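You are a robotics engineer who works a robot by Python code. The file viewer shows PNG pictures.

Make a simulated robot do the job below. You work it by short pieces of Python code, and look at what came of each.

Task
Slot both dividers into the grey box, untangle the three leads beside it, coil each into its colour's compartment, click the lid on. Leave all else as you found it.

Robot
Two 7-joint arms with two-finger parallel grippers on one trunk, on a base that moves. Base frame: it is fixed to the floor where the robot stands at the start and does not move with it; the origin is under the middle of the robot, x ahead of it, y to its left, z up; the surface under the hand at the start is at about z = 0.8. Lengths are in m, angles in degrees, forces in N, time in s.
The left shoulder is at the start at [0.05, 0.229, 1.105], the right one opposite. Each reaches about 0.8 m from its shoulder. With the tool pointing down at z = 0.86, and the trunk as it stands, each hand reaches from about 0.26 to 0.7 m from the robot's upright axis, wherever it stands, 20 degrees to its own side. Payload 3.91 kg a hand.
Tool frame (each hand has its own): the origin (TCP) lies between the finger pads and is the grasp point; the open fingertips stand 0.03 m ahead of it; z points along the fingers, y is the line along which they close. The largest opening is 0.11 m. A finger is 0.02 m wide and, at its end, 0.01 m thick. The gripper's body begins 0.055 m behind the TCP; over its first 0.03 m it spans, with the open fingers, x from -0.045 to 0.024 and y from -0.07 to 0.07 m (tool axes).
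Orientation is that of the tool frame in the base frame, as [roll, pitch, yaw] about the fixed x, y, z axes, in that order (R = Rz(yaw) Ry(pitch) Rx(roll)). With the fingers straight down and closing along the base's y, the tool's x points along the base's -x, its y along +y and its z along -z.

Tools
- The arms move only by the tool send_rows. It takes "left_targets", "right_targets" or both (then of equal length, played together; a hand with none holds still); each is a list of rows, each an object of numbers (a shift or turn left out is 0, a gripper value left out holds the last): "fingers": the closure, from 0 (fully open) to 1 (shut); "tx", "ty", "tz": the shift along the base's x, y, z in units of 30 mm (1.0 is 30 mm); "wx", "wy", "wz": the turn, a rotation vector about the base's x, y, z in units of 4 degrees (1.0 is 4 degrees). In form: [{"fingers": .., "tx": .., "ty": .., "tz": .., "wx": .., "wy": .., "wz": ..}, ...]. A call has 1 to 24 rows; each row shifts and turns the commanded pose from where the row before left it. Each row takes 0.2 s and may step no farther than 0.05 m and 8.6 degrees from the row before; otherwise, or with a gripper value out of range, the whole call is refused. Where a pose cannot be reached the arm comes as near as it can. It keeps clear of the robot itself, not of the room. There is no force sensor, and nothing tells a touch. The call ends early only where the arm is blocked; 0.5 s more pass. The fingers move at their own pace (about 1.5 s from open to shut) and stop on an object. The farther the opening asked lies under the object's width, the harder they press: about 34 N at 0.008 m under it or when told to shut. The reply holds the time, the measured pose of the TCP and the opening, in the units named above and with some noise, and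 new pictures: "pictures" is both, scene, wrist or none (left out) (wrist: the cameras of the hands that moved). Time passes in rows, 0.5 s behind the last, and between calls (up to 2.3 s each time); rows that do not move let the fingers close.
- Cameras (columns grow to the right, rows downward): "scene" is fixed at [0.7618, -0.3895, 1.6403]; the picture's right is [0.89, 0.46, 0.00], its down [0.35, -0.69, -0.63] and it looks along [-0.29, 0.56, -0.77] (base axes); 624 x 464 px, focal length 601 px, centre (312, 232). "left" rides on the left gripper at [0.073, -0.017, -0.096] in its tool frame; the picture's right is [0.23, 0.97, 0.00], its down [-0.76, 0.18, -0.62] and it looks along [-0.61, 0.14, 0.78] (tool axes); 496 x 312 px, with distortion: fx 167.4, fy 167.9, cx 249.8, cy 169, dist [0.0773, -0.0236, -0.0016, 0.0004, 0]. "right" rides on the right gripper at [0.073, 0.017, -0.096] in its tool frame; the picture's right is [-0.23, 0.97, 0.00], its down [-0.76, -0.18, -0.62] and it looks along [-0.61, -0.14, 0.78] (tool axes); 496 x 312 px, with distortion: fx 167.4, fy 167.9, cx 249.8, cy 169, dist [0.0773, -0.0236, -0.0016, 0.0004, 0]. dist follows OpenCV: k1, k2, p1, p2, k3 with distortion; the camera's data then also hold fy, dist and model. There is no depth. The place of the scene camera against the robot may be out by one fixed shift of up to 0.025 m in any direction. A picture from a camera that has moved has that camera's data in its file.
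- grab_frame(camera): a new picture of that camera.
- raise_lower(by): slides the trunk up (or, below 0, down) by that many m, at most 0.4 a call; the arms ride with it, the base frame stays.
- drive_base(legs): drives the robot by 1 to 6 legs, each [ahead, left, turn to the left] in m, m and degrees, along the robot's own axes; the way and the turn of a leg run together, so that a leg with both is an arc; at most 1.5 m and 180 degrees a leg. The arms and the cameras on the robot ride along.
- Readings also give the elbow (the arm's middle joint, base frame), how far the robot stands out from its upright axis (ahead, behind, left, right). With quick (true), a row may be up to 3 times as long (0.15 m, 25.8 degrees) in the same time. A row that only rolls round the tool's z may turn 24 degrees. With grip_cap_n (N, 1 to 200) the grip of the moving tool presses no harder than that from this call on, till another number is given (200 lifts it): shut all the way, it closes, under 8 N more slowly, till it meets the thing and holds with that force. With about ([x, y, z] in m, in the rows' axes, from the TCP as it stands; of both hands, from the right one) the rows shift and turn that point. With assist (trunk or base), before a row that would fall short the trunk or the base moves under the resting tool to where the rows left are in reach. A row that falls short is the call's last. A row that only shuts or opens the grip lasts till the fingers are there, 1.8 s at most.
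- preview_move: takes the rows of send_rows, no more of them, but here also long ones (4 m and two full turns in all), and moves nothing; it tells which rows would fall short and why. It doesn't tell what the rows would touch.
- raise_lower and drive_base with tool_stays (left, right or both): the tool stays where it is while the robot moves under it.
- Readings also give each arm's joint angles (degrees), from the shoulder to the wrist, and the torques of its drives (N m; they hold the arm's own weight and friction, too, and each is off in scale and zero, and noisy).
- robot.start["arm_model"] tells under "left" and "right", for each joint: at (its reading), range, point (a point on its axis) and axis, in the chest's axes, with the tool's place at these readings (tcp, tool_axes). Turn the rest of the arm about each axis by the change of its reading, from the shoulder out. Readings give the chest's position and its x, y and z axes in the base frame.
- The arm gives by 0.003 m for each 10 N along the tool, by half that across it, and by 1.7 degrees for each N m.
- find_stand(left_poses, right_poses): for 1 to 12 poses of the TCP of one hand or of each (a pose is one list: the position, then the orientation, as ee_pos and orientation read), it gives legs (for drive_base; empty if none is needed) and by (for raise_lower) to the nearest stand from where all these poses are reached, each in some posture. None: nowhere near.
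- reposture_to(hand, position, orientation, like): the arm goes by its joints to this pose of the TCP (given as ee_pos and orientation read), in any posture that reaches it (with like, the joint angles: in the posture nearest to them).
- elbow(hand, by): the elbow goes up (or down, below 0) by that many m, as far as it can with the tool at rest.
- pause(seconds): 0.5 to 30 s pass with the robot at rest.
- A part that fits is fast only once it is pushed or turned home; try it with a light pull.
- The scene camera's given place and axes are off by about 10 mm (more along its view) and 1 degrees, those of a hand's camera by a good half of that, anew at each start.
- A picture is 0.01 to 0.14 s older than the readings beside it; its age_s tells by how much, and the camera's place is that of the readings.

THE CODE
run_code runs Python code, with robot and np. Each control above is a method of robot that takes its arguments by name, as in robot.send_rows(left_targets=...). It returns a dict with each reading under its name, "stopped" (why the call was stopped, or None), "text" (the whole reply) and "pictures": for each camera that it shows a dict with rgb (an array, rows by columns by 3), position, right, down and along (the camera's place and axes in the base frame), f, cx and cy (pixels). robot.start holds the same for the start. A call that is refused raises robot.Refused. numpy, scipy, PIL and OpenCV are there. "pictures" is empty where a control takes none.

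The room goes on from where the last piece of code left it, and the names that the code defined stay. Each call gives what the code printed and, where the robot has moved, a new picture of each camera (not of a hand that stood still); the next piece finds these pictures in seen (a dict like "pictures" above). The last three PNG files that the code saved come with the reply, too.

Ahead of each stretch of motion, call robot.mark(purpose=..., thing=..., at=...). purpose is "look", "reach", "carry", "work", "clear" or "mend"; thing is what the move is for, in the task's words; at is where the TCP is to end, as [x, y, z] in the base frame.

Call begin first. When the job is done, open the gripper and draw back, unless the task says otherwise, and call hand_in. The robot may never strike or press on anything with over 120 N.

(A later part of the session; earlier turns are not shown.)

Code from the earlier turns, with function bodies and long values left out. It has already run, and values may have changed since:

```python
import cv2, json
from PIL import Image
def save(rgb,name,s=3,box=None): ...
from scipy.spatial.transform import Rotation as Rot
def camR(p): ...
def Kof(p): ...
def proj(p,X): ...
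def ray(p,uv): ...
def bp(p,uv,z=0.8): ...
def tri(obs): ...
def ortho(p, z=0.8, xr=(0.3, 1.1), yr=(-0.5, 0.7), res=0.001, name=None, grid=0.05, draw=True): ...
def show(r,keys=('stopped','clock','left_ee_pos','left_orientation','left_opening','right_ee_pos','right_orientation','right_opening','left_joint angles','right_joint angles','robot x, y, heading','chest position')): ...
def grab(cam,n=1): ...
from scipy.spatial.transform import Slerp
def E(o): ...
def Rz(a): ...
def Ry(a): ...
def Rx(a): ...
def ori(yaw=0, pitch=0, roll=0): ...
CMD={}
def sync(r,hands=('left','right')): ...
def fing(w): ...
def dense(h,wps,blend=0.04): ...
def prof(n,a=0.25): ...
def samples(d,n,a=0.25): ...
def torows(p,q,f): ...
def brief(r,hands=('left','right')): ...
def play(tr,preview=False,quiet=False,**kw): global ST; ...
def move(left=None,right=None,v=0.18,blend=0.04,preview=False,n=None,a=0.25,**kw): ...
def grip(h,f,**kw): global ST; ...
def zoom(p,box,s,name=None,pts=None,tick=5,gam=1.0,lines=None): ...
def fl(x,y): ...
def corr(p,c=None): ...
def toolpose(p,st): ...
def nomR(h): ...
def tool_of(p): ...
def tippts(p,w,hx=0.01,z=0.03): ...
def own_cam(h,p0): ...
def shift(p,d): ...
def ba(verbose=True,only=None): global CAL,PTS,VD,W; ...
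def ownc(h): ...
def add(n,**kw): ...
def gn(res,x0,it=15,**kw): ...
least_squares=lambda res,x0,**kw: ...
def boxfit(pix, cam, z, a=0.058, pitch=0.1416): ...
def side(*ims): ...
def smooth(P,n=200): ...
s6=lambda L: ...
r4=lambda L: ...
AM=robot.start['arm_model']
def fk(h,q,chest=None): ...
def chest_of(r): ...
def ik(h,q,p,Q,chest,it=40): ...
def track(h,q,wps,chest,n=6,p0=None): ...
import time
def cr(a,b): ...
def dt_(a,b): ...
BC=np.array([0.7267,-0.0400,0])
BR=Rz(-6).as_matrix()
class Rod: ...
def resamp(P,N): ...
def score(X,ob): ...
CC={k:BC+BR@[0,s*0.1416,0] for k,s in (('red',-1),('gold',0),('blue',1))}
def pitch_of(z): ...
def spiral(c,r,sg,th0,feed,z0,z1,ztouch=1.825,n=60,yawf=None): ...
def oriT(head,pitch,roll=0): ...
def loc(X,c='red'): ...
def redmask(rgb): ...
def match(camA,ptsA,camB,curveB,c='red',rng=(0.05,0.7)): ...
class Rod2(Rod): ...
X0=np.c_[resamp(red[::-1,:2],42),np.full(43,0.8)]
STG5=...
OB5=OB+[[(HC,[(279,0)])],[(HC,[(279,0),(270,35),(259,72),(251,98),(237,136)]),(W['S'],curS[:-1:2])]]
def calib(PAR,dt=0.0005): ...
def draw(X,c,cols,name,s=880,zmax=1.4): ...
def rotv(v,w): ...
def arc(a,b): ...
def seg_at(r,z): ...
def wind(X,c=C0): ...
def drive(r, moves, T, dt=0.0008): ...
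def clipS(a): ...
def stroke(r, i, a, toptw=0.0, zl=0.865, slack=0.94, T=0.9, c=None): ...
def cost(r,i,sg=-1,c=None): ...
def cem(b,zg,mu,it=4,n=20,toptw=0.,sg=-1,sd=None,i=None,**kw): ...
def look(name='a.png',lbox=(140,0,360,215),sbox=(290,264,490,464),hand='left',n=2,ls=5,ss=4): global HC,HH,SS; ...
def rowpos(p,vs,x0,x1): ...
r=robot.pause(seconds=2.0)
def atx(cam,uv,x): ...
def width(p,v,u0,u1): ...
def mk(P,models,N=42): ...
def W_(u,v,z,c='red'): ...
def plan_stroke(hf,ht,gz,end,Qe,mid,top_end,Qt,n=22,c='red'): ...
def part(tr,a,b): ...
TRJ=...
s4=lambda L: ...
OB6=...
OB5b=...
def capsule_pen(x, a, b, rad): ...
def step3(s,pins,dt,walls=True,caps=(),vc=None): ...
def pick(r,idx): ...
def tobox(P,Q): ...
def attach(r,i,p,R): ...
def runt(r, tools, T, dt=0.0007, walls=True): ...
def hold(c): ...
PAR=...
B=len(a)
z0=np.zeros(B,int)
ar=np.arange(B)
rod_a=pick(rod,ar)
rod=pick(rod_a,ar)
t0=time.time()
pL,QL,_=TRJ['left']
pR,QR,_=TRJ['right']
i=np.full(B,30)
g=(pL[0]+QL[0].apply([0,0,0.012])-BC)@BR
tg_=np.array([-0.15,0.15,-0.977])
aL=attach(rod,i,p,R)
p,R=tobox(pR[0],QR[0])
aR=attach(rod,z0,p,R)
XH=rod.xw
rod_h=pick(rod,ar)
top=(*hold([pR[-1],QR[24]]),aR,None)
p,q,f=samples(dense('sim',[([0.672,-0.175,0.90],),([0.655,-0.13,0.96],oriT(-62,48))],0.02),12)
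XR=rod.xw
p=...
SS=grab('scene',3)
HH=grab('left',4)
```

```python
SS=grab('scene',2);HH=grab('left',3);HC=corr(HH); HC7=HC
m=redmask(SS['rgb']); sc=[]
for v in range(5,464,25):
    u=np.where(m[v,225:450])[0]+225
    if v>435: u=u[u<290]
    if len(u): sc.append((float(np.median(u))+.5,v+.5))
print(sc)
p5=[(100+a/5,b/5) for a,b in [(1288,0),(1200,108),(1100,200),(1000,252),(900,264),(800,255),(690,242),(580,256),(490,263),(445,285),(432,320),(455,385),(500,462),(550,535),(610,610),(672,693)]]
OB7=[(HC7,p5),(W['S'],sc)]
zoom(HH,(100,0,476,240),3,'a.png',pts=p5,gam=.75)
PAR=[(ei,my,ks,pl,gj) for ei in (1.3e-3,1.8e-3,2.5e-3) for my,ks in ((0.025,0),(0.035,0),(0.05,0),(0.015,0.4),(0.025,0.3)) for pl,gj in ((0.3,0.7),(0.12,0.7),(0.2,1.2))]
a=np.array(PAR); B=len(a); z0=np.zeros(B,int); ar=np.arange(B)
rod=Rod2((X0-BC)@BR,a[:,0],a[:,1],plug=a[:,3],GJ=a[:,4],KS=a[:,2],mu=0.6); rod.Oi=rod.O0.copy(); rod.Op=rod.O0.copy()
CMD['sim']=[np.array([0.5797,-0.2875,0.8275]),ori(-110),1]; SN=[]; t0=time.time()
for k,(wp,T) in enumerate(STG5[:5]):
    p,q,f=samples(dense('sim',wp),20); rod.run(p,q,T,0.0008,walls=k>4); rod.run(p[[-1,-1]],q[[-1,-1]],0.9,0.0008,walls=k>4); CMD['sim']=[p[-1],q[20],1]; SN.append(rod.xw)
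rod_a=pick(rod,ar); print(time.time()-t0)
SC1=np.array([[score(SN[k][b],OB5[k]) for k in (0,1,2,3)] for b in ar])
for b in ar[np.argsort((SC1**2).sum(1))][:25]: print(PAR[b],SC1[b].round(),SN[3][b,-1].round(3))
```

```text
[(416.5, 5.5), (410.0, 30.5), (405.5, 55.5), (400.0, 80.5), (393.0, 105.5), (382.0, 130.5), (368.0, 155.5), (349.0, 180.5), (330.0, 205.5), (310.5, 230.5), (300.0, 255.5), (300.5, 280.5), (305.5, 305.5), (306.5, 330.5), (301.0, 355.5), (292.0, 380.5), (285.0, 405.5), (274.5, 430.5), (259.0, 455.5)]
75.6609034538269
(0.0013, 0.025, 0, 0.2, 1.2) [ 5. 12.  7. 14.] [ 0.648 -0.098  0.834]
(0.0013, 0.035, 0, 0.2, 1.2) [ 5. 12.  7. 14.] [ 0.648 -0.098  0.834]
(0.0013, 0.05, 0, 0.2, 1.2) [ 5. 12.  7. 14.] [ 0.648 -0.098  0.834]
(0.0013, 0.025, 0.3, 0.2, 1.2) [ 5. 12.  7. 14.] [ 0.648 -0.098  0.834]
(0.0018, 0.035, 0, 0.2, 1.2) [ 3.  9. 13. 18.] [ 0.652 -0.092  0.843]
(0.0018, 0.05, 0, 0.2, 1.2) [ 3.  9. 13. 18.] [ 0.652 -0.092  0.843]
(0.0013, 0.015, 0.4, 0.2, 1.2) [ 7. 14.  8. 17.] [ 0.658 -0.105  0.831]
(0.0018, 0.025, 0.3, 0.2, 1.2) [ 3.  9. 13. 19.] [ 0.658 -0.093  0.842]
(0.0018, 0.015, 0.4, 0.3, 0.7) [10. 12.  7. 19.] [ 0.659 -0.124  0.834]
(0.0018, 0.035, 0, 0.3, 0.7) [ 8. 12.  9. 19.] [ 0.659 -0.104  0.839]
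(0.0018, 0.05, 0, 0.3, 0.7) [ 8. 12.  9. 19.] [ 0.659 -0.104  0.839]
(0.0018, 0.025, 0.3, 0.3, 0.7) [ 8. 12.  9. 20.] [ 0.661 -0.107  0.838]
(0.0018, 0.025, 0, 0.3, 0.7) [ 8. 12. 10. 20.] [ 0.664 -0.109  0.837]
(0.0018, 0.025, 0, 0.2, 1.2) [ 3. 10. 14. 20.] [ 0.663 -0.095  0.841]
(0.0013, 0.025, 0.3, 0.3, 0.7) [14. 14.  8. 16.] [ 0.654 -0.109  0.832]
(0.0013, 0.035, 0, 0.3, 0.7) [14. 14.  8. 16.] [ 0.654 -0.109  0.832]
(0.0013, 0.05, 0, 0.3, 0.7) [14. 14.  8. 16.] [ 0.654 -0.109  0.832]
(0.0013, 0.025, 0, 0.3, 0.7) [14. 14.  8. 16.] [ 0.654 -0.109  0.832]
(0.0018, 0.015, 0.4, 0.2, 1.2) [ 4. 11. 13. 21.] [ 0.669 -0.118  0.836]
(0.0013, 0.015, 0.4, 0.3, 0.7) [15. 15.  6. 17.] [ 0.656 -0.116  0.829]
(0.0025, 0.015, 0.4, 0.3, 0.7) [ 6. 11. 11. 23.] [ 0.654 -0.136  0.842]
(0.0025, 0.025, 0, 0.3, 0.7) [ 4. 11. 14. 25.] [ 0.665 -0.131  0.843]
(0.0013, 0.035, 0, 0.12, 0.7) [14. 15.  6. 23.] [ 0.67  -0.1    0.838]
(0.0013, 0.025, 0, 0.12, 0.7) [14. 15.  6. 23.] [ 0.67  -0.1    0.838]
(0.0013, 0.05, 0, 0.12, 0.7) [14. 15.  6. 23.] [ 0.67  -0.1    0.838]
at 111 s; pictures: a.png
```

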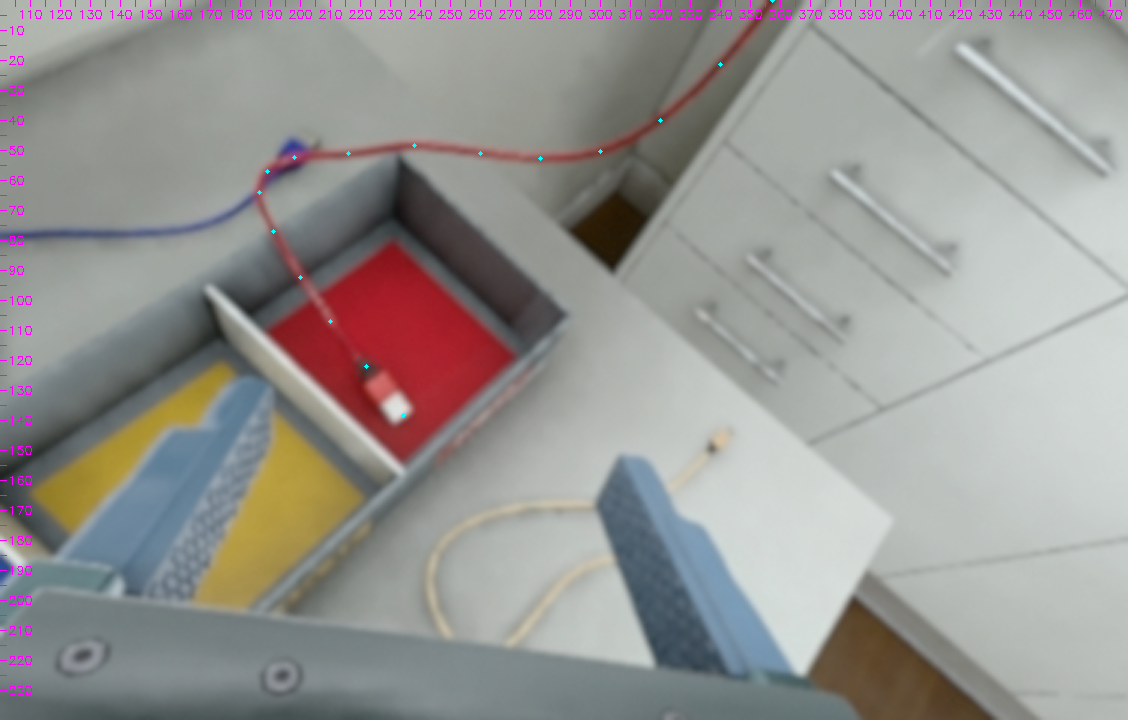

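```python
import time, inspect
from PIL import Image
ps=[robot.grab_frame(camera=c) for c in ['scene','left','right']]
ims=[p['pictures'][c]['rgb'] for p,c in zip(ps,['scene','left','right'])]
Image.fromarray(ims[0]).resize((1248,928),Image.LANCZOS).save('s.png')
Image.fromarray(ims[1]).resize((1488,936),Image.LANCZOS).save('l.png')
Image.fromarray(ims[2]).resize((1488,936),Image.LANCZOS).save('r.png')
print(ps[0]['text'])
```

```text
(name='a.png', lbox=(140, 0, 360, 215), sbox=(290, 264, 490, 464), hand='left', n=2, ls=5, ss=4)
taken
at 111 s; pictures: s.png, l.png, r.png
```

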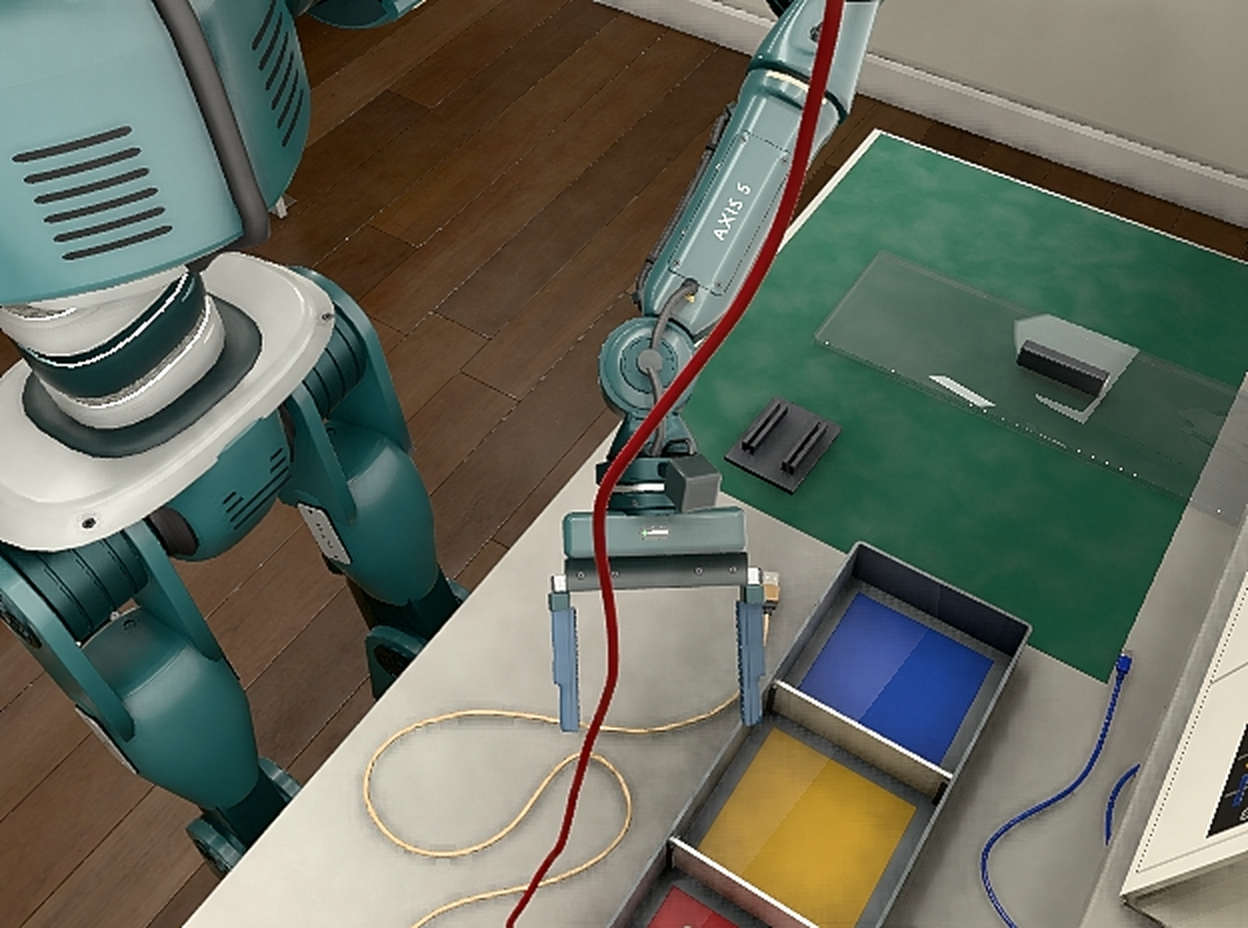

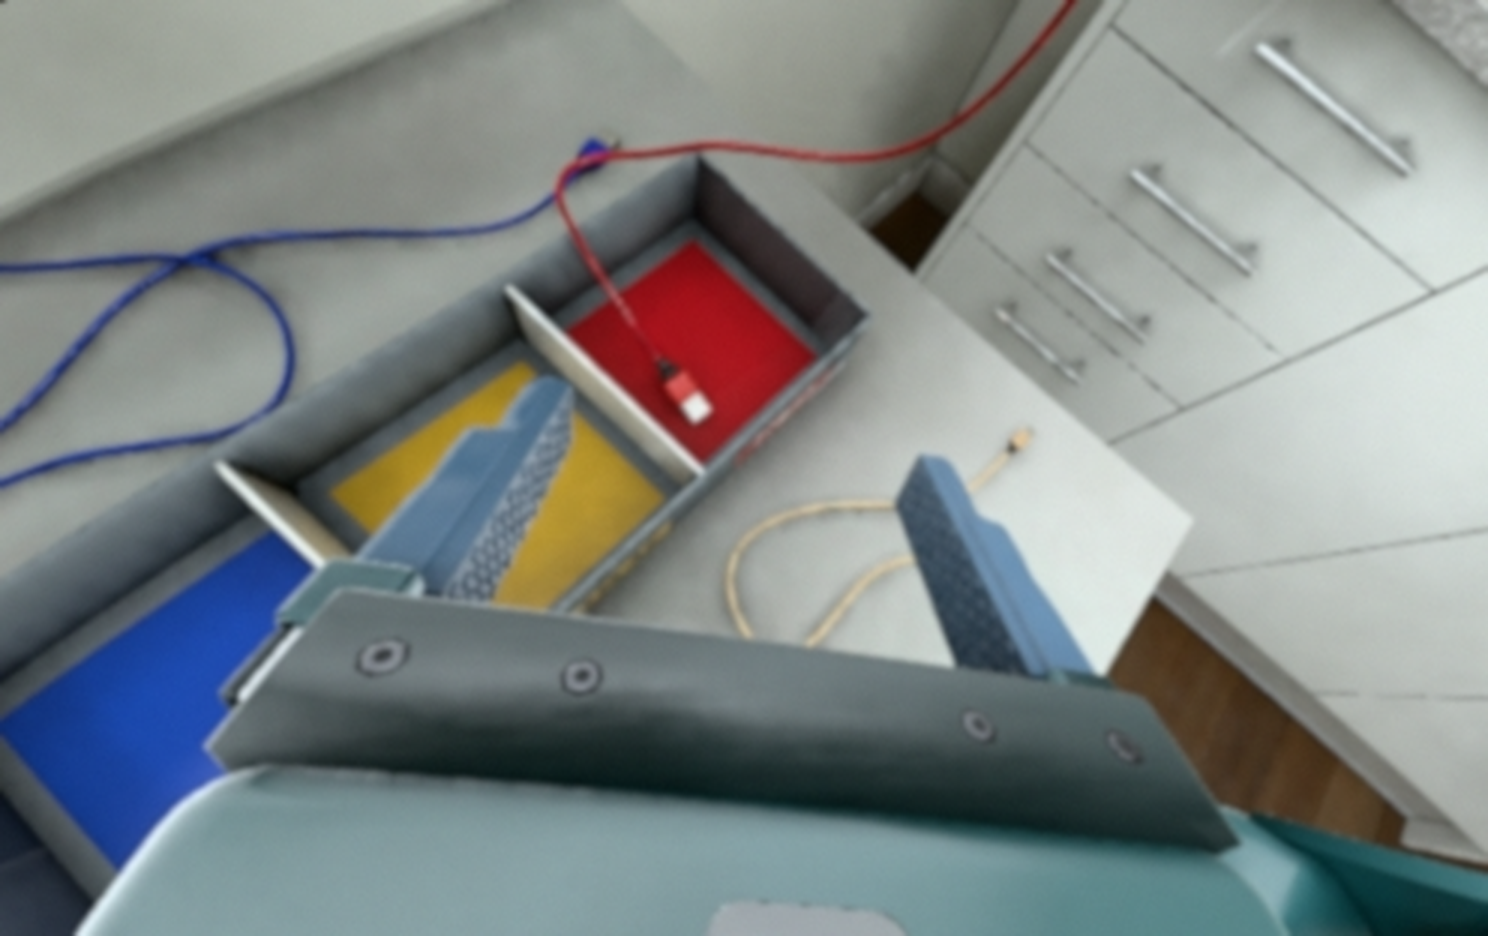

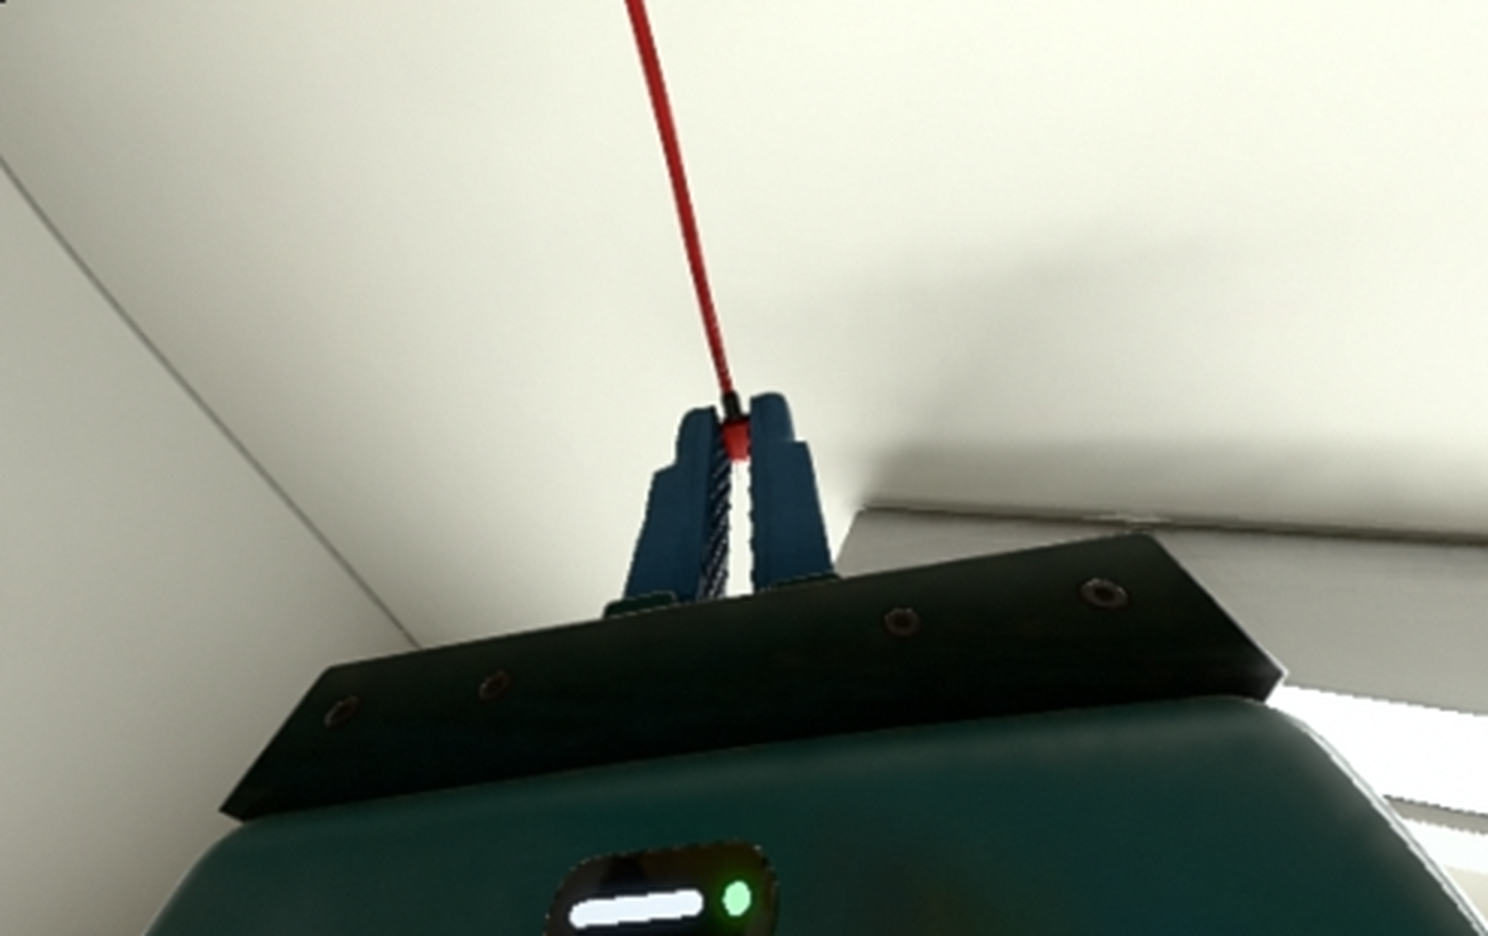

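```python
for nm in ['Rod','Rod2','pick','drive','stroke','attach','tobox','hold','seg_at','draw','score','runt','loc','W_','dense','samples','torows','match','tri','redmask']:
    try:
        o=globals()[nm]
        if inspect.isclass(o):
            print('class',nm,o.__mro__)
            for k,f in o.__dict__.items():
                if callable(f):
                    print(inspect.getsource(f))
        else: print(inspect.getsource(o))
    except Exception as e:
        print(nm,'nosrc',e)
import os,shutil
print(os.cpu_count(), [ (c,shutil.which(c)) for c in ['gcc','cc','clang','g++','tcc']])
```

```text
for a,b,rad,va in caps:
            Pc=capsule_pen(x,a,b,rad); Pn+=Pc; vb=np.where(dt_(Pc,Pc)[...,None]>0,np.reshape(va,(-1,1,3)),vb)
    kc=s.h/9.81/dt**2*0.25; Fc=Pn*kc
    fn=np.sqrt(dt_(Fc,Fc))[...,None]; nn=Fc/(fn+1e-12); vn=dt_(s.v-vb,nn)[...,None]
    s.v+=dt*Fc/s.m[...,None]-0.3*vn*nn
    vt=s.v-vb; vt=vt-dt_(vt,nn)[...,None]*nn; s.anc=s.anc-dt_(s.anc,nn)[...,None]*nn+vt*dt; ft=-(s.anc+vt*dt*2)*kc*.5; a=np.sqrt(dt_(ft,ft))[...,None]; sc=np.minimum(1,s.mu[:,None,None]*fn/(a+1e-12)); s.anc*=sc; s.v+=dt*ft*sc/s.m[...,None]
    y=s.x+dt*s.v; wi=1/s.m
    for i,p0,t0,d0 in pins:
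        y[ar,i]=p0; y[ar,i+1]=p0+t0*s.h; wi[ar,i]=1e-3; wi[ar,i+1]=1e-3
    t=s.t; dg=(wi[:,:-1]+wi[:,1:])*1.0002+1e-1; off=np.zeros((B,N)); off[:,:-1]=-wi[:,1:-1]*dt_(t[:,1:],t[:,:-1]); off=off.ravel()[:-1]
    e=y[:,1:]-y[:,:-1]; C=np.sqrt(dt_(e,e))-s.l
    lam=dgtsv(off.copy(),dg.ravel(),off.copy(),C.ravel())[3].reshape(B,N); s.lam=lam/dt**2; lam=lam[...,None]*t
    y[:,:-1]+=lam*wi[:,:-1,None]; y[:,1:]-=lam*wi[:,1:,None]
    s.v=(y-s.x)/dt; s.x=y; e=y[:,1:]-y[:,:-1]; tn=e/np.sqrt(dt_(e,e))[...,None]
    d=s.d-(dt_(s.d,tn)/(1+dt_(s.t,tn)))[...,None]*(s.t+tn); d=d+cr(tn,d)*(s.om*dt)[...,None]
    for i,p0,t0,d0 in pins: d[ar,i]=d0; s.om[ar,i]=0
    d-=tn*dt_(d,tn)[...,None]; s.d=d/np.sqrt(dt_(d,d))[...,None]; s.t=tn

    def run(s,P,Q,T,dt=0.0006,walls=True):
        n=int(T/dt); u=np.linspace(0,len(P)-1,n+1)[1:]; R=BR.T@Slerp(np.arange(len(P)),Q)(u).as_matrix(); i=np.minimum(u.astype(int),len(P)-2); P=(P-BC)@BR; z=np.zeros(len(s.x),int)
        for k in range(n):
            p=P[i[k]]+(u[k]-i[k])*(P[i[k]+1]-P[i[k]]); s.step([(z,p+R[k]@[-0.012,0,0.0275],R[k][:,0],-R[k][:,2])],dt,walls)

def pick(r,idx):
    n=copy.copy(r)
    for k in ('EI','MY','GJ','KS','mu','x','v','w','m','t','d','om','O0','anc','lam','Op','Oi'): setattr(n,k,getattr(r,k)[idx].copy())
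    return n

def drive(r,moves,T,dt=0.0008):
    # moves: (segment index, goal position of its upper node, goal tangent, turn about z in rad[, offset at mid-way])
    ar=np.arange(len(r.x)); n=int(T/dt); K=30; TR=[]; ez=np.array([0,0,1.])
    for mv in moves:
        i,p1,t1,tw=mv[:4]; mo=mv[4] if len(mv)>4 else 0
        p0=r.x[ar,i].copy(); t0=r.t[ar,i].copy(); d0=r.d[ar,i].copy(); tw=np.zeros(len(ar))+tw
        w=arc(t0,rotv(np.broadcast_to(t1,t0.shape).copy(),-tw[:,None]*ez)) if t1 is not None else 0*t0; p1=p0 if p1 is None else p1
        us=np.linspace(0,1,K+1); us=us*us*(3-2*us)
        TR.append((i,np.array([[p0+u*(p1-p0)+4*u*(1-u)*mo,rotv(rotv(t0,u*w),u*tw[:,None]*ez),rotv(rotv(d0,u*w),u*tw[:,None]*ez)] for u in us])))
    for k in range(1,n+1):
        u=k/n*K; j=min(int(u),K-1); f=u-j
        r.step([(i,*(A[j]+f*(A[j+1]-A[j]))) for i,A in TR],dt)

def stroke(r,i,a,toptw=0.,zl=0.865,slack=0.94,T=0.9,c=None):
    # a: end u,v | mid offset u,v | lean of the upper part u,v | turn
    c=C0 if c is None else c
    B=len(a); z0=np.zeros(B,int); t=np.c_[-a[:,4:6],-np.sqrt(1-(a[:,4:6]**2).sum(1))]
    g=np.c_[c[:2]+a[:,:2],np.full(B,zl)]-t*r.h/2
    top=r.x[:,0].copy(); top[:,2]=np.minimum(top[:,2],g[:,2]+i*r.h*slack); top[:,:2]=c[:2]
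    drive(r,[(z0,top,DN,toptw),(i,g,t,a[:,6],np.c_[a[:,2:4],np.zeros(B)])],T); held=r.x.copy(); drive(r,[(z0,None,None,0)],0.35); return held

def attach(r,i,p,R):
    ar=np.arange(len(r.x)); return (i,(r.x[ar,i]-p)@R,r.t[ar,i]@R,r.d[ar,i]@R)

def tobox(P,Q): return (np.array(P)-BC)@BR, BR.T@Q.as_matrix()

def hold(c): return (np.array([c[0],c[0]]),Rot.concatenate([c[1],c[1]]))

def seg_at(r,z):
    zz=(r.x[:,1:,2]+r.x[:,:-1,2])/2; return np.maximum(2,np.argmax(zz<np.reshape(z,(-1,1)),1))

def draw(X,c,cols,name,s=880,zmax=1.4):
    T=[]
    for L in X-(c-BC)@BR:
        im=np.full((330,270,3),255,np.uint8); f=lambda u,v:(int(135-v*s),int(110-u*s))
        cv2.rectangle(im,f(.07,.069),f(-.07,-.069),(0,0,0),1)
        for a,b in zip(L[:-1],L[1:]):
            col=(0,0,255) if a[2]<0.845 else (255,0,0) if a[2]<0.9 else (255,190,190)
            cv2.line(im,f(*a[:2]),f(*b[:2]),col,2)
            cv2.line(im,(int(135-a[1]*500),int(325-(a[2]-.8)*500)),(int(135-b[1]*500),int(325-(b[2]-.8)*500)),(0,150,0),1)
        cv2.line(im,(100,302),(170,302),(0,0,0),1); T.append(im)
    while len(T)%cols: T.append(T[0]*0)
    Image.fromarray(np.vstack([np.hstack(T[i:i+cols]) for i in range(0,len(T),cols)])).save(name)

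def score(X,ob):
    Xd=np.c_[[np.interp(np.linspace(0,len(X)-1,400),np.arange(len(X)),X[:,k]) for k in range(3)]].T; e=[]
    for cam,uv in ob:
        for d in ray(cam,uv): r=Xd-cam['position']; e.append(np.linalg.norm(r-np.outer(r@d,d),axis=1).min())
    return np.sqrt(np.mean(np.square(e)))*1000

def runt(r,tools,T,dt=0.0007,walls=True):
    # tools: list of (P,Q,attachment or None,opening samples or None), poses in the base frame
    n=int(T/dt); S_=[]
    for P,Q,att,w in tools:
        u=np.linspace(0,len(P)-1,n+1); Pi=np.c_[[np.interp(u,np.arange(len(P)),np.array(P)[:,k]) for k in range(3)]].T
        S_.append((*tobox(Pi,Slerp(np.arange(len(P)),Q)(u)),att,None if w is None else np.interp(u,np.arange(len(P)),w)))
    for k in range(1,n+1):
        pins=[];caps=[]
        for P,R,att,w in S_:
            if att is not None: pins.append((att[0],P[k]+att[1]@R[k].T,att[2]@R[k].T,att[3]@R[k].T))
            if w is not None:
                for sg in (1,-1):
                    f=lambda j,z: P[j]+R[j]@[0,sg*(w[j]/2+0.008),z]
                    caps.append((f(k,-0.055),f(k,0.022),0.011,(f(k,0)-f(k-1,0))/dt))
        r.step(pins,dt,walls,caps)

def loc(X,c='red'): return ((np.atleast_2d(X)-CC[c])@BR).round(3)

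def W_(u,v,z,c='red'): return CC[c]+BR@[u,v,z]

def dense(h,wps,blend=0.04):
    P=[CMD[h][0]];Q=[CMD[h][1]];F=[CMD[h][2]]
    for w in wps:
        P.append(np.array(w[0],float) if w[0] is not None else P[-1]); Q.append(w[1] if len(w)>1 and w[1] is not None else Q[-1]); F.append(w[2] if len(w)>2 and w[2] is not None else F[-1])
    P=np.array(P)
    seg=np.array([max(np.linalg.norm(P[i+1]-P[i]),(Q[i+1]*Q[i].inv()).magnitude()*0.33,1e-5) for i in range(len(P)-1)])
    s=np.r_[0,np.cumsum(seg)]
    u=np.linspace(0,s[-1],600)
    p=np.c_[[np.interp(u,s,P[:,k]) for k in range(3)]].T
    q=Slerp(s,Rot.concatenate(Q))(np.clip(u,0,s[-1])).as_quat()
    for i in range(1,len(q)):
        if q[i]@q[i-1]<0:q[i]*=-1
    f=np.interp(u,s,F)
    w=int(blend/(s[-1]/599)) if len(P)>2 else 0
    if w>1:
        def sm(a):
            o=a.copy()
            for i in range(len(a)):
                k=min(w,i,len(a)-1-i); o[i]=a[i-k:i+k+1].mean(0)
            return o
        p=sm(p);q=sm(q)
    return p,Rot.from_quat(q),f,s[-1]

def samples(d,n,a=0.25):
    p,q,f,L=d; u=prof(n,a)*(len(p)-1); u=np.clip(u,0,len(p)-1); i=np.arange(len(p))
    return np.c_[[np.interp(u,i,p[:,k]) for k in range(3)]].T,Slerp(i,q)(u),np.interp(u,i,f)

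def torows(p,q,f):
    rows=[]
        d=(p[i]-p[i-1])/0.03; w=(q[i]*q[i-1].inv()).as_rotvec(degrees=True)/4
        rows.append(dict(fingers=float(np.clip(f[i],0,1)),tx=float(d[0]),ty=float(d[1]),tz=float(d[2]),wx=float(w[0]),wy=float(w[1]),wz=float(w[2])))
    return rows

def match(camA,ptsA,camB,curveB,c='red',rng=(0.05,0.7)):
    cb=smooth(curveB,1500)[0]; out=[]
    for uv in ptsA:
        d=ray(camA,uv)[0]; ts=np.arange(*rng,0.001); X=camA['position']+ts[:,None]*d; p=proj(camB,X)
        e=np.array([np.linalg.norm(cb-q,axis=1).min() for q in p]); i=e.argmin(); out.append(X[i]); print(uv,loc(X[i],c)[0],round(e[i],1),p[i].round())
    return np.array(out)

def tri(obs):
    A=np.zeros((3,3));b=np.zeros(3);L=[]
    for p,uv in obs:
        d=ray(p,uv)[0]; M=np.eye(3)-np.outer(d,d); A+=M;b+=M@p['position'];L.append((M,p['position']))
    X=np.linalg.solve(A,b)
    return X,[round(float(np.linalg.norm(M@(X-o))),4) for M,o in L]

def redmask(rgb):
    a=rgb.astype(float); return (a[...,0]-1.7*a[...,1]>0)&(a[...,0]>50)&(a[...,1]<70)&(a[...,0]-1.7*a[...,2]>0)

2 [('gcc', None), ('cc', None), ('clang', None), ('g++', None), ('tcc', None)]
at 111 s; pictures: none, as the robot has not moved
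```

```python
print(AM['left']['range'],AM['right']['range'])
print([k for k in Rod2.__dict__],[k for k in Rod.__dict__])
for nm in ['red','gold','blue']:
    a=np.array(globals()[nm]); print(nm,a.shape,a[0],a[-1])
print(X0.shape,rod_a.x.shape,rod_a.h, rod_a.l if np.ndim(rod_a.l)==0 else rod_a.l.shape)
print(len(STG5),[type(s) for s in STG5]); print(len(OB7),len(OB5b),len(OB6))
im=np.full((800,900,3),255,np.uint8); f=lambda p:(int(450-p[1]*1000),int(800-(p[0]-0.3)*1000))
for nm,col in (('red',(200,0,0)),('gold',(200,160,0)),('blue',(0,0,220))):
    a=np.array(globals()[nm])
    cv2.polylines(im,[np.array([f(p) for p in a])],False,col,2); cv2.circle(im,f(a[0]),6,col,-1)
for c in CC: cv2.polylines(im,[np.array([f(W_(u,v,0,c)) for u,v in ((.069,.069),(.069,-.069),(-.069,-.069),(-.069,.069))])],True,(0,0,0),1)
Image.fromarray(im).save('a.png')
```

```text
[[-66.0, 170.0], [-23.0, 147.0], [-147.0, 147.0], [2.0, 144.0], [-164.0, 164.0], [-115.0, 115.0], [-172.0, 172.0]] [[-66.0, 170.0], [-23.0, 147.0], [-147.0, 147.0], [2.0, 144.0], [-164.0, 164.0], [-115.0, 115.0], [-172.0, 172.0]]
['__module__', '__firstlineno__', 'setup', 'step', 'run', 'xw', '__static_attributes__', '__doc__', '__slotnames__'] ['__module__', '__firstlineno__', '__init__', 'darb', 'step', 'run', '__static_attributes__', '__dict__', '__weakref__', '__doc__', '__slotnames__']
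red (29, 3) [0.45846883 0.18986596 0.802     ] [ 0.57616455 -0.29923371  0.801     ]
gold (27, 3) [0.62993959 0.1854892  0.802     ] [ 0.50344306 -0.29425681  0.801     ]
blue (17, 2) [ 0.853 -0.27 ] [0.896 0.21 ]
(43, 3) (45, 43, 3) 0.025384720793458743 (42,)
6 [<class 'tuple'>, <class 'tuple'>, <class 'tuple'>, <class 'tuple'>, <class 'tuple'>, <class 'tuple'>]
2 2 2
at 111 s; pictures: a.png
```

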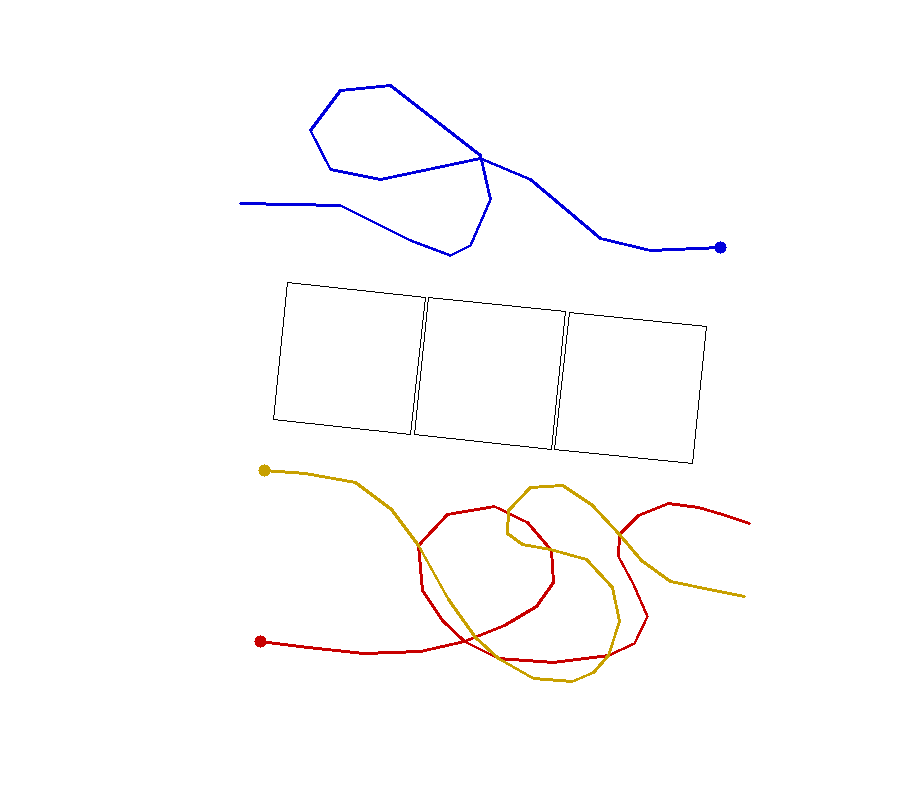

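```python
from scipy.linalg.lapack import dgtsv
import copy
def X5(a): return np.concatenate([a,a[:2]])
def crs(a,b):
    a=X5(a);b=X5(b); return a[1:4]*b[2:5]-a[2:5]*b[1:4]
def dot(a,b): return np.einsum('i...,i...->...',a,b)
class R3:
    # arrays (3,B,N); box frame
    keys=('x','v','t','d','O0','Op','anc'); keys2=('K','MY','mu','w','om')
    def __init__(s,X,par):
        par=np.array(par,float); s.par=par; B=len(par); EI,MY,plug,GJ,mu=par.T[:5]
        s.l=np.linalg.norm(np.diff(X,axis=0),axis=1); s.h=s.l.mean(); s.N=N=len(s.l); s.l=s.h
        s.x=np.repeat(X.T[:,None],B,1).copy(); s.v=0*s.x; s.anc=0*s.x
        e=np.diff(s.x,axis=2); s.t=e/np.sqrt(dot(e,e)); d=np.array([0,0,1.])[:,None,None]-s.t*s.t[2]; s.d=d/np.sqrt(dot(d,d))
        st=np.ones(N-1); st[-1]=2.5
        s.K=np.array([EI,EI,EI*GJ])[:,:,None]/s.h*st; s.MY=MY[:,None]*np.where(st>1,10,1); s.mu=mu[:,None]
        s.w=np.ones((B,N+1))*s.h; s.w[:,-3:]+=plug[:,None]*[.25,.5,.25]; s.w[:,:2]+=plug[:,None]*0.15
        s.om=np.zeros((B,N)); s.O0=s.darb()[0]; s.Op=s.O0.copy(); s.k=0
    def pick(s,idx):
        n=copy.copy(s); idx=np.array(idx); n.k=0; n.par=s.par[idx]
        for k in s.keys+('K',): setattr(n,k,getattr(s,k)[:,idx].copy())
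        for k in s.keys2[1:]: setattr(n,k,getattr(s,k)[idx].copy())
        return n
    @property
    def X(s): return s.x.transpose(1,2,0)
    def darb(s):
        d=s.d;t=s.t;b=crs(t,d); a0,a1,b0,b1,t0,t1=d[...,:-1],d[...,1:],b[...,:-1],b[...,1:],t[...,:-1],t[...,1:]
        tr=dot(a0,a1)+dot(b0,b1)+dot(t0,t1); c=np.clip((tr-1)/2,-.99,1-1e-9); g=.5*np.arccos(c)/np.sqrt(1-c*c)
        return np.array([dot(t0,b1)-dot(b0,t1),dot(a0,t1)-dot(t0,a1),dot(b0,a1)-dot(a0,b1)])*g,(a0+a1,b0+b1,t0+t1)
    def step(s,pins,caps,boxes,dt,walls=True):
        x=s.x; B=x.shape[1]; N=s.N; ar=np.arange(B); m=s.w/9.81
        O,F=s.darb(); M=s.K*(O-s.O0); M*=np.minimum(1,s.MY/(np.sqrt(dot(M,M))+1e-12)); s.O0=O-M/s.K
        M+=s.K*(O-s.Op)*0.4; s.Op=O; Mw=(M[0]*F[0]+M[1]*F[1]+M[2]*F[2])*.5
        T=np.zeros_like(s.t); T[...,:-1]=Mw; T[...,1:]-=Mw
        f=crs(T,s.t)/s.h; Fn=np.zeros_like(x); Fn[...,1:]=f; Fn[...,:-1]-=f; Fn[2]-=s.w
        I=s.h/9.81*0.016**2*2; s.om+=dt/I*dot(T,s.t); s.om*=1-20*dt
        low=x[2,:,1:]<0.8065; fr=low*(0.002*s.h*s.mu); fr[:,-1]=low[:,-1]*s.w[:,-2]*2*0.007
        s.om=np.sign(s.om)*np.maximum(0,abs(s.om)-dt/I*fr)
        e=x[...,1:]-x[...,:-1]; kc=s.h/9.81/dt**2*0.3
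        mid=x[...,:-1]+e*.5
        if s.k%25==0:
            P=mid.transpose(1,2,0); q=(P*P).sum(-1); D=q[:,:,None]+q[:,None]-2*P@P.transpose(0,2,1)
            b,i,j=np.nonzero((D<0.031**2)&np.triu(np.ones((N,N),bool),4)); s.pi=b*(N+1)+i; s.pj=b*(N+1)+j
        s.k+=1
        if len(s.pi):
            xf=x.reshape(3,-1); p=xf[:,s.pi]; a=xf[:,s.pj]; d1=xf[:,s.pi+1]-p; d2=xf[:,s.pj+1]-a; r=p-a; A=s.h**2
            ff=dot(d2,r); c=dot(d1,r); bb=dot(d1,d2)
            u=np.clip((bb*ff-c*A)/(A*A*1.0005-bb*bb),0,1); t=np.clip((bb*u+ff)/A,0,1); u=np.clip((bb*t-c)/A,0,1)
            w=r+d1*u-d2*t; n=np.sqrt(dot(w,w))+1e-9; k=np.nonzero(n<0.0042)[0]
            if len(k):
                i=s.pi[k];j=s.pj[k];u=u[k];t=t[k];nn=w[:,k]/n[k]; fn=(0.0042-n[k])*kc*.5; vf=s.v.reshape(3,-1)
                vr=vf[:,i]*(1-u)+vf[:,i+1]*u-vf[:,j]*(1-t)-vf[:,j+1]*t; vn=dot(vr,nn); vt=vr-vn*nn; cv=s.h/9.81/dt*0.15
                fo=nn*np.maximum(0,fn-vn*cv*.5)-vt*np.minimum(cv,s.mu[i//(N+1),0]*fn/(np.sqrt(dot(vt,vt))+1e-9))
                ii=np.concatenate([i,i+1,j,j+1]); ww=np.concatenate([1-u,u,t-1,-t])
                for a in range(3): Fn[a]+=np.bincount(ii,np.tile(fo[a],4)*ww,B*(N+1)).reshape(B,N+1)
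        s.v+=Fn*(dt/m); s.v*=1-3*dt
        inu=abs(x[0])<0.073; inv=abs(x[1])<0.215
        Pn=np.zeros_like(x); Pn[2]=np.maximum(0,0.800+0.0045*(inu&inv&walls)-x[2])
        if walls:
            wv=lambda y:(np.clip(np.floor(y/0.1416+1),-1,2)-.5)*0.1416
            du=x[0]-np.sign(x[0])*0.0715; dv=x[1]-wv(x[1]); lo=x[2]<0.843
            Pn[0]=np.sign(du)*np.maximum(0,0.004-abs(du))*(lo&inv); Pn[1]=np.sign(dv)*np.maximum(0,0.004-abs(dv))*(lo&inu)
            a1=x[2,:,:-1]-0.8435
            for ax,w0,ok in ((0,np.sign(mid[0])*0.0715,abs(mid[1])<0.215),(1,wv(mid[1]),abs(mid[0])<0.073)):
                a0=x[ax,:,:-1]-w0; u=np.clip(-(a0*e[ax]+a1*e[2])/(e[ax]**2+e[2]**2+1e-12),0,1)
                c0=a0+u*e[ax]; c1=a1+u*e[2]; r=np.sqrt(c0*c0+c1*c1)+1e-9; p=np.maximum(0,0.004-r)*ok/r; c0*=p; c1*=p
                Pn[ax,:,:-1]+=(1-u)*c0; Pn[ax,:,1:]+=u*c0; Pn[2,:,:-1]+=(1-u)*c1; Pn[2,:,1:]+=u*c1
        vb=np.zeros_like(x); s.touch=np.zeros(B)
        for a,b,rad,va in caps:
            d2=(b-a)[...,None]; r=x[...,:-1]-a[...,None]; A=s.h**2; E=dot(d2,d2); ff=dot(d2,r); c=dot(e,r); bb=dot(e,d2)
            u=np.clip((bb*ff-c*E)/(A*E*1.0005-bb*bb),0,1); t=np.clip((bb*u+ff)/E,0,1); u=np.clip((bb*t-c)/A,0,1)
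            w=r+e*u-d2*t; n=np.sqrt(dot(w,w))+1e-9; hit=n<rad
            if hit.any():
                w*=np.maximum(0,rad-n)/n; Pn[...,:-1]+=w*(1-u); Pn[...,1:]+=w*u; hn=np.zeros((B,N+1),bool); hn[:,1:]=hit; hn[:,:-1]|=hit; vb=np.where(hn,va[...,None],vb)
        for p,R,cs in boxes:
            y=np.einsum('ijb,ibn->jbn',R,x-p[...,None])
            for c,hf in cs:
                z=y-c; q=np.maximum(abs(z)-hf,0); n=np.sqrt(dot(q,q))+1e-9; hit=n<0.012
                if hit.any(): Pn+=np.einsum('ijb,jbn->ibn',R,np.sign(z)*q*(np.maximum(0,0.012-n)/n)); s.touch+=hit.sum(1)
        fn=np.sqrt(dot(Pn,Pn)); nn=Pn/(fn+1e-15); fn*=kc; vr=s.v-vb; vn=dot(vr,nn)
        s.v+=Pn*(kc*dt/m)-0.3*vn*nn
        vt=vr-vn*nn; s.anc+=vt*dt-dot(s.anc,nn)*nn; ft=(s.anc+vt*(dt*2))*(-kc*.5); sc=np.minimum(1,s.mu*fn/(np.sqrt(dot(ft,ft))+1e-12)); s.anc*=sc; s.v+=ft*(sc*dt/m)
        y=x+dt*s.v; wi=1/m
        for i,p0,t0,d0 in pins:
            y[:,ar,i]=p0; y[:,ar,i+1]=p0+t0*s.h; wi[ar,i]=1e-3; wi[ar,i+1]=1e-3
        t=s.t; dg=(wi[:,:-1]+wi[:,1:])*1.0002+1e-1; off=np.zeros((B,N)); off[:,:-1]=-wi[:,1:-1]*dot(t[...,1:],t[...,:-1]); off=off.ravel()[:-1]
        e=y[...,1:]-y[...,:-1]; C=np.sqrt(dot(e,e))-s.h
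        lam=dgtsv(off.copy(),dg.ravel(),off.copy(),C.ravel())[3].reshape(B,N); s.lam=lam/dt**2; lam=lam*t
        y[...,:-1]+=lam*wi[:,:-1]; y[...,1:]-=lam*wi[:,1:]
        s.v=(y-x)/dt; s.x=y; e=y[...,1:]-y[...,:-1]; tn=e/np.sqrt(dot(e,e))
        d=s.d-(dot(s.d,tn)/(1+dot(t,tn)))*(t+tn); d+=crs(tn,d)*(s.om*dt)
        for i,p0,t0,d0 in pins: d[:,ar,i]=d0; s.om[ar,i]=0
        d-=tn*dot(d,tn); s.d=d/np.sqrt(dot(d,d)); s.t=tn
BODY=[(np.array([-0.01,0,-0.13])[:,None,None],np.array([0.025,0.06,0.065])[:,None,None]),(np.array([0.06,0,-0.12])[:,None,None],np.array([0.025,0.025,0.02])[:,None,None])]
def keyf(P,Q,n):
    # poses in the base frame -> n+1 keyframes in the box frame
    P=np.array(P); u=np.linspace(0,len(P)-1,n+1); return tobox(np.c_[[np.interp(u,np.arange(len(P)),P[:,k]) for k in range(3)]].T,Slerp(np.arange(len(P)),Q)(u))
def sim(r,tools,T,dt=0.001,walls=True,snap=0):
    # tool: dict(tr=(P,Q) or list of them, one for each model; att=(i,p,t,d) in the tool frame; w=opening or (w0,w1) for finger and body contact)
    nk=max(1,int(round(T/0.02))); sub=int(round(0.02/dt)); B=r.x.shape[1]; TT=[]; out=[]
    for tl in tools:
        if isinstance(tl['tr'],list):
            ca={}; 
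            for t in tl['tr']:
                if id(t) not in ca: ca[id(t)]=keyf(t[0],t[1],nk)
            k=[ca[id(t)] for t in tl['tr']]
        else: k=[keyf(tl['tr'][0],tl['tr'][1],nk)]*B
        P=np.array([a for a,b in k]).transpose(1,2,0); R=np.array([b for a,b in k]).transpose(1,2,3,0); D=dict(P=P,R=R)
        if tl.get('att') is not None:
            i,p,t,d=tl['att']; ap=lambda v:np.einsum('kijb,bj->kib',R,np.broadcast_to(v,(B,3))); D['i']=np.broadcast_to(i,(B,)); D['A']=np.stack([P+ap(p),ap(t),ap(d)],1)
        if tl.get('w') is not None:
            w=np.atleast_1d(tl['w']); w=np.interp(np.linspace(0,len(w)-1,nk+1),np.arange(len(w)),w)[:,None,None]
            D['C']=np.stack([P+R[:,:,1]*sg*(w/2+0.008)+R[:,:,2]*z for sg in (1,-1) for z in (-0.055,0.022)],1)
        TT.append(D)
    for k in range(nk):
        for j in range(1,sub+1):
            f=j/sub; pins=[];caps=[];boxes=[]
            for D in TT:
                if 'A' in D: A=D['A']; pins.append((D['i'],*(A[k]+f*(A[k+1]-A[k]))))
                if 'C' in D:
                    C=D['C']; dC=C[k+1]-C[k]; c=C[k]+f*dC; caps+=[(c[0],c[1],0.0105,dC[1]/0.02),(c[2],c[3],0.0105,dC[3]/0.02)]
                    boxes.append((D['P'][k]+f*(D['P'][k+1]-D['P'][k]),D['R'][k],BODY))
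            r.step(pins,caps,boxes,dt,walls)
        if snap and (k+1)*snap//nk>k*snap//nk: out.append(r.X.copy())
    return np.array(out)
print(STG5[0][2:],[ (len(s[0]),s[2:]) for s in STG5]); print(X0[:2],X0[-1]); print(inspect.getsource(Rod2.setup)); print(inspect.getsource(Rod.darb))
print([PAR[i] for i in np.argsort(np.array(SC1).reshape(45,-1).mean(1))[:8]], np.array(SC1).shape)
ATT0=(0,np.array([-0.012,0,0.0275]),np.array([1.,0,0]),np.array([0,0,-1.]))
r=R3((X0-BC)@BR,[(1.5e-3,0.035,0.2,1.0,0.7)]*24); t0=time.time(); sim(r,[dict(tr=hold((STG5[0][0][0],STG5[0][1][0])),att=ATT0)],0.4); print((time.time()-t0)/400*1000,'ms/step',abs(r.v).max())
```

```text
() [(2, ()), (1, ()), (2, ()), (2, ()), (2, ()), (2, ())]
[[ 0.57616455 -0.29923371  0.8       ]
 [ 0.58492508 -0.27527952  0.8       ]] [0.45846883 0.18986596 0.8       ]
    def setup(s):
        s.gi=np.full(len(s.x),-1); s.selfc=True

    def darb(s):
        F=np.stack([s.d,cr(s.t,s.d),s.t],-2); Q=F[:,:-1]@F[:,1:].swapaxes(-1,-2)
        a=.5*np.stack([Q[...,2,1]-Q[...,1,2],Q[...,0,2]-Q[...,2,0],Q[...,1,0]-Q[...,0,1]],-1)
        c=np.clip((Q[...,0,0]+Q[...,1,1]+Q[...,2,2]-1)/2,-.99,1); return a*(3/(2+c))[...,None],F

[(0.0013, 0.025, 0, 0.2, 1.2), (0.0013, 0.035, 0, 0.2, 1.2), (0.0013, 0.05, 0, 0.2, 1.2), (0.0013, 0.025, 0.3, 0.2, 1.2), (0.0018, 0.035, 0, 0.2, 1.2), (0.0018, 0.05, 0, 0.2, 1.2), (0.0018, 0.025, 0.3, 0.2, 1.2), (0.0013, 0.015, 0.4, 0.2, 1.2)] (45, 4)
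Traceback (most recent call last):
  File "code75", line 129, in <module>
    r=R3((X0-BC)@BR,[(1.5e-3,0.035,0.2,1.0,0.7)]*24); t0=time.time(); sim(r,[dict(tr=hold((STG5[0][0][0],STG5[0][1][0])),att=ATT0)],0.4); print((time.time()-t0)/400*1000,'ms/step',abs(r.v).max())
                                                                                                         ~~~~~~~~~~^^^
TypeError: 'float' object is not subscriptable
at 111 s; pictures: none, as the robot has not moved
```

```python
def desc(o,d=0):
    if isinstance(o,Rot): return 'Rot%d'%(len(o) if not o.single else 0)
    if isinstance(o,np.ndarray): return 'arr%s'%(o.shape,)
    if isinstance(o,(list,tuple)): return '['+','.join(desc(k) for k in o[:6])+']'
    if isinstance(o,dict): return '{'+','.join(str(k)+':'+desc(v) for k,v in list(o.items())[:4])+'}'
    return str(o)[:20]
for s in STG5: print(desc(s))
print(desc(TRJ)); print(desc(OB7))
for k,v in globals().copy().items():
    if k.startswith('OB') or k.startswith('STG') or k.startswith('TR'): print(k,desc(v)[:150])
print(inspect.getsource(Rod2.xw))
```

```text
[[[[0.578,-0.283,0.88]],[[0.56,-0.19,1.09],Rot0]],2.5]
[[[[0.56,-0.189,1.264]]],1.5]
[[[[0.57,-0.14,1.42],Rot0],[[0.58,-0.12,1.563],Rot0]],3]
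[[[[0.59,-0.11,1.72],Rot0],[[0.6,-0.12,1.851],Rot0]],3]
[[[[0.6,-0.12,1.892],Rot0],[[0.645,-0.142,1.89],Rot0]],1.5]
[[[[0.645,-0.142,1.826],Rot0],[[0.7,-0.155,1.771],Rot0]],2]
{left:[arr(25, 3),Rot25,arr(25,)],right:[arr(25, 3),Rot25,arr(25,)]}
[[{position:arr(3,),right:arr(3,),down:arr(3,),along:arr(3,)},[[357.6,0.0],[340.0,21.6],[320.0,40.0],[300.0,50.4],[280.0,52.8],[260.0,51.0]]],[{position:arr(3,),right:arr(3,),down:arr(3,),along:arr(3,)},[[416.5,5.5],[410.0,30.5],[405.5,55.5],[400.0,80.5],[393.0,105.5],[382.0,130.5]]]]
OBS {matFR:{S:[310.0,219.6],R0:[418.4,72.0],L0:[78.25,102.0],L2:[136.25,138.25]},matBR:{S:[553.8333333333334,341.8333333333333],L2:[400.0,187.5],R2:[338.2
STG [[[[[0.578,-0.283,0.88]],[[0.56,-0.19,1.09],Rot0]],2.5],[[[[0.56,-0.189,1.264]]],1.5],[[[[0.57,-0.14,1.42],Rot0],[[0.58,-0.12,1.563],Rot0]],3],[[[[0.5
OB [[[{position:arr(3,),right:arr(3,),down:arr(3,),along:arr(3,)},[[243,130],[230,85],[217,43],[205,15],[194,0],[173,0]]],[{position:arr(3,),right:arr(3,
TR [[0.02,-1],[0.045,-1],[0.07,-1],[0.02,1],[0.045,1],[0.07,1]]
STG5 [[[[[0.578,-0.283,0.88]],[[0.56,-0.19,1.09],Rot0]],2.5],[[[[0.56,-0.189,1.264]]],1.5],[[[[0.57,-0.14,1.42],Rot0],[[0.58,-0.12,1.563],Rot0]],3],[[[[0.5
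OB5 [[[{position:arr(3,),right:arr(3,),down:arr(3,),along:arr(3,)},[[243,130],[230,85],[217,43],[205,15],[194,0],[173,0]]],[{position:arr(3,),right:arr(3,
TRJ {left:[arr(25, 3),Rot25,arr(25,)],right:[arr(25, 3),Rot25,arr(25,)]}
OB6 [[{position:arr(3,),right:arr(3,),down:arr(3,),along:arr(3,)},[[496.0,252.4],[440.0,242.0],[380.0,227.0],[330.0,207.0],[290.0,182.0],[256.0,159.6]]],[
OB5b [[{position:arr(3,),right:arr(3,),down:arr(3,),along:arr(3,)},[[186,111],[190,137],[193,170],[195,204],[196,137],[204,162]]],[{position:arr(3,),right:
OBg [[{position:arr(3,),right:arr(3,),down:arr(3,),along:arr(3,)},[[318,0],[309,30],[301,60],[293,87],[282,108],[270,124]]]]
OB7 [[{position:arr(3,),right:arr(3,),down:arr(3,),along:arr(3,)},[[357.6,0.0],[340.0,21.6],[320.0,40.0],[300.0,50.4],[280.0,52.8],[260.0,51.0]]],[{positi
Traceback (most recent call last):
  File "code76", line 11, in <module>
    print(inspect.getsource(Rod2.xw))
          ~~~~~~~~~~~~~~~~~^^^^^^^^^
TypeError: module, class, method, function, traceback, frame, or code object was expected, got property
at 111 s; pictures: none, as the robot has not moved
```

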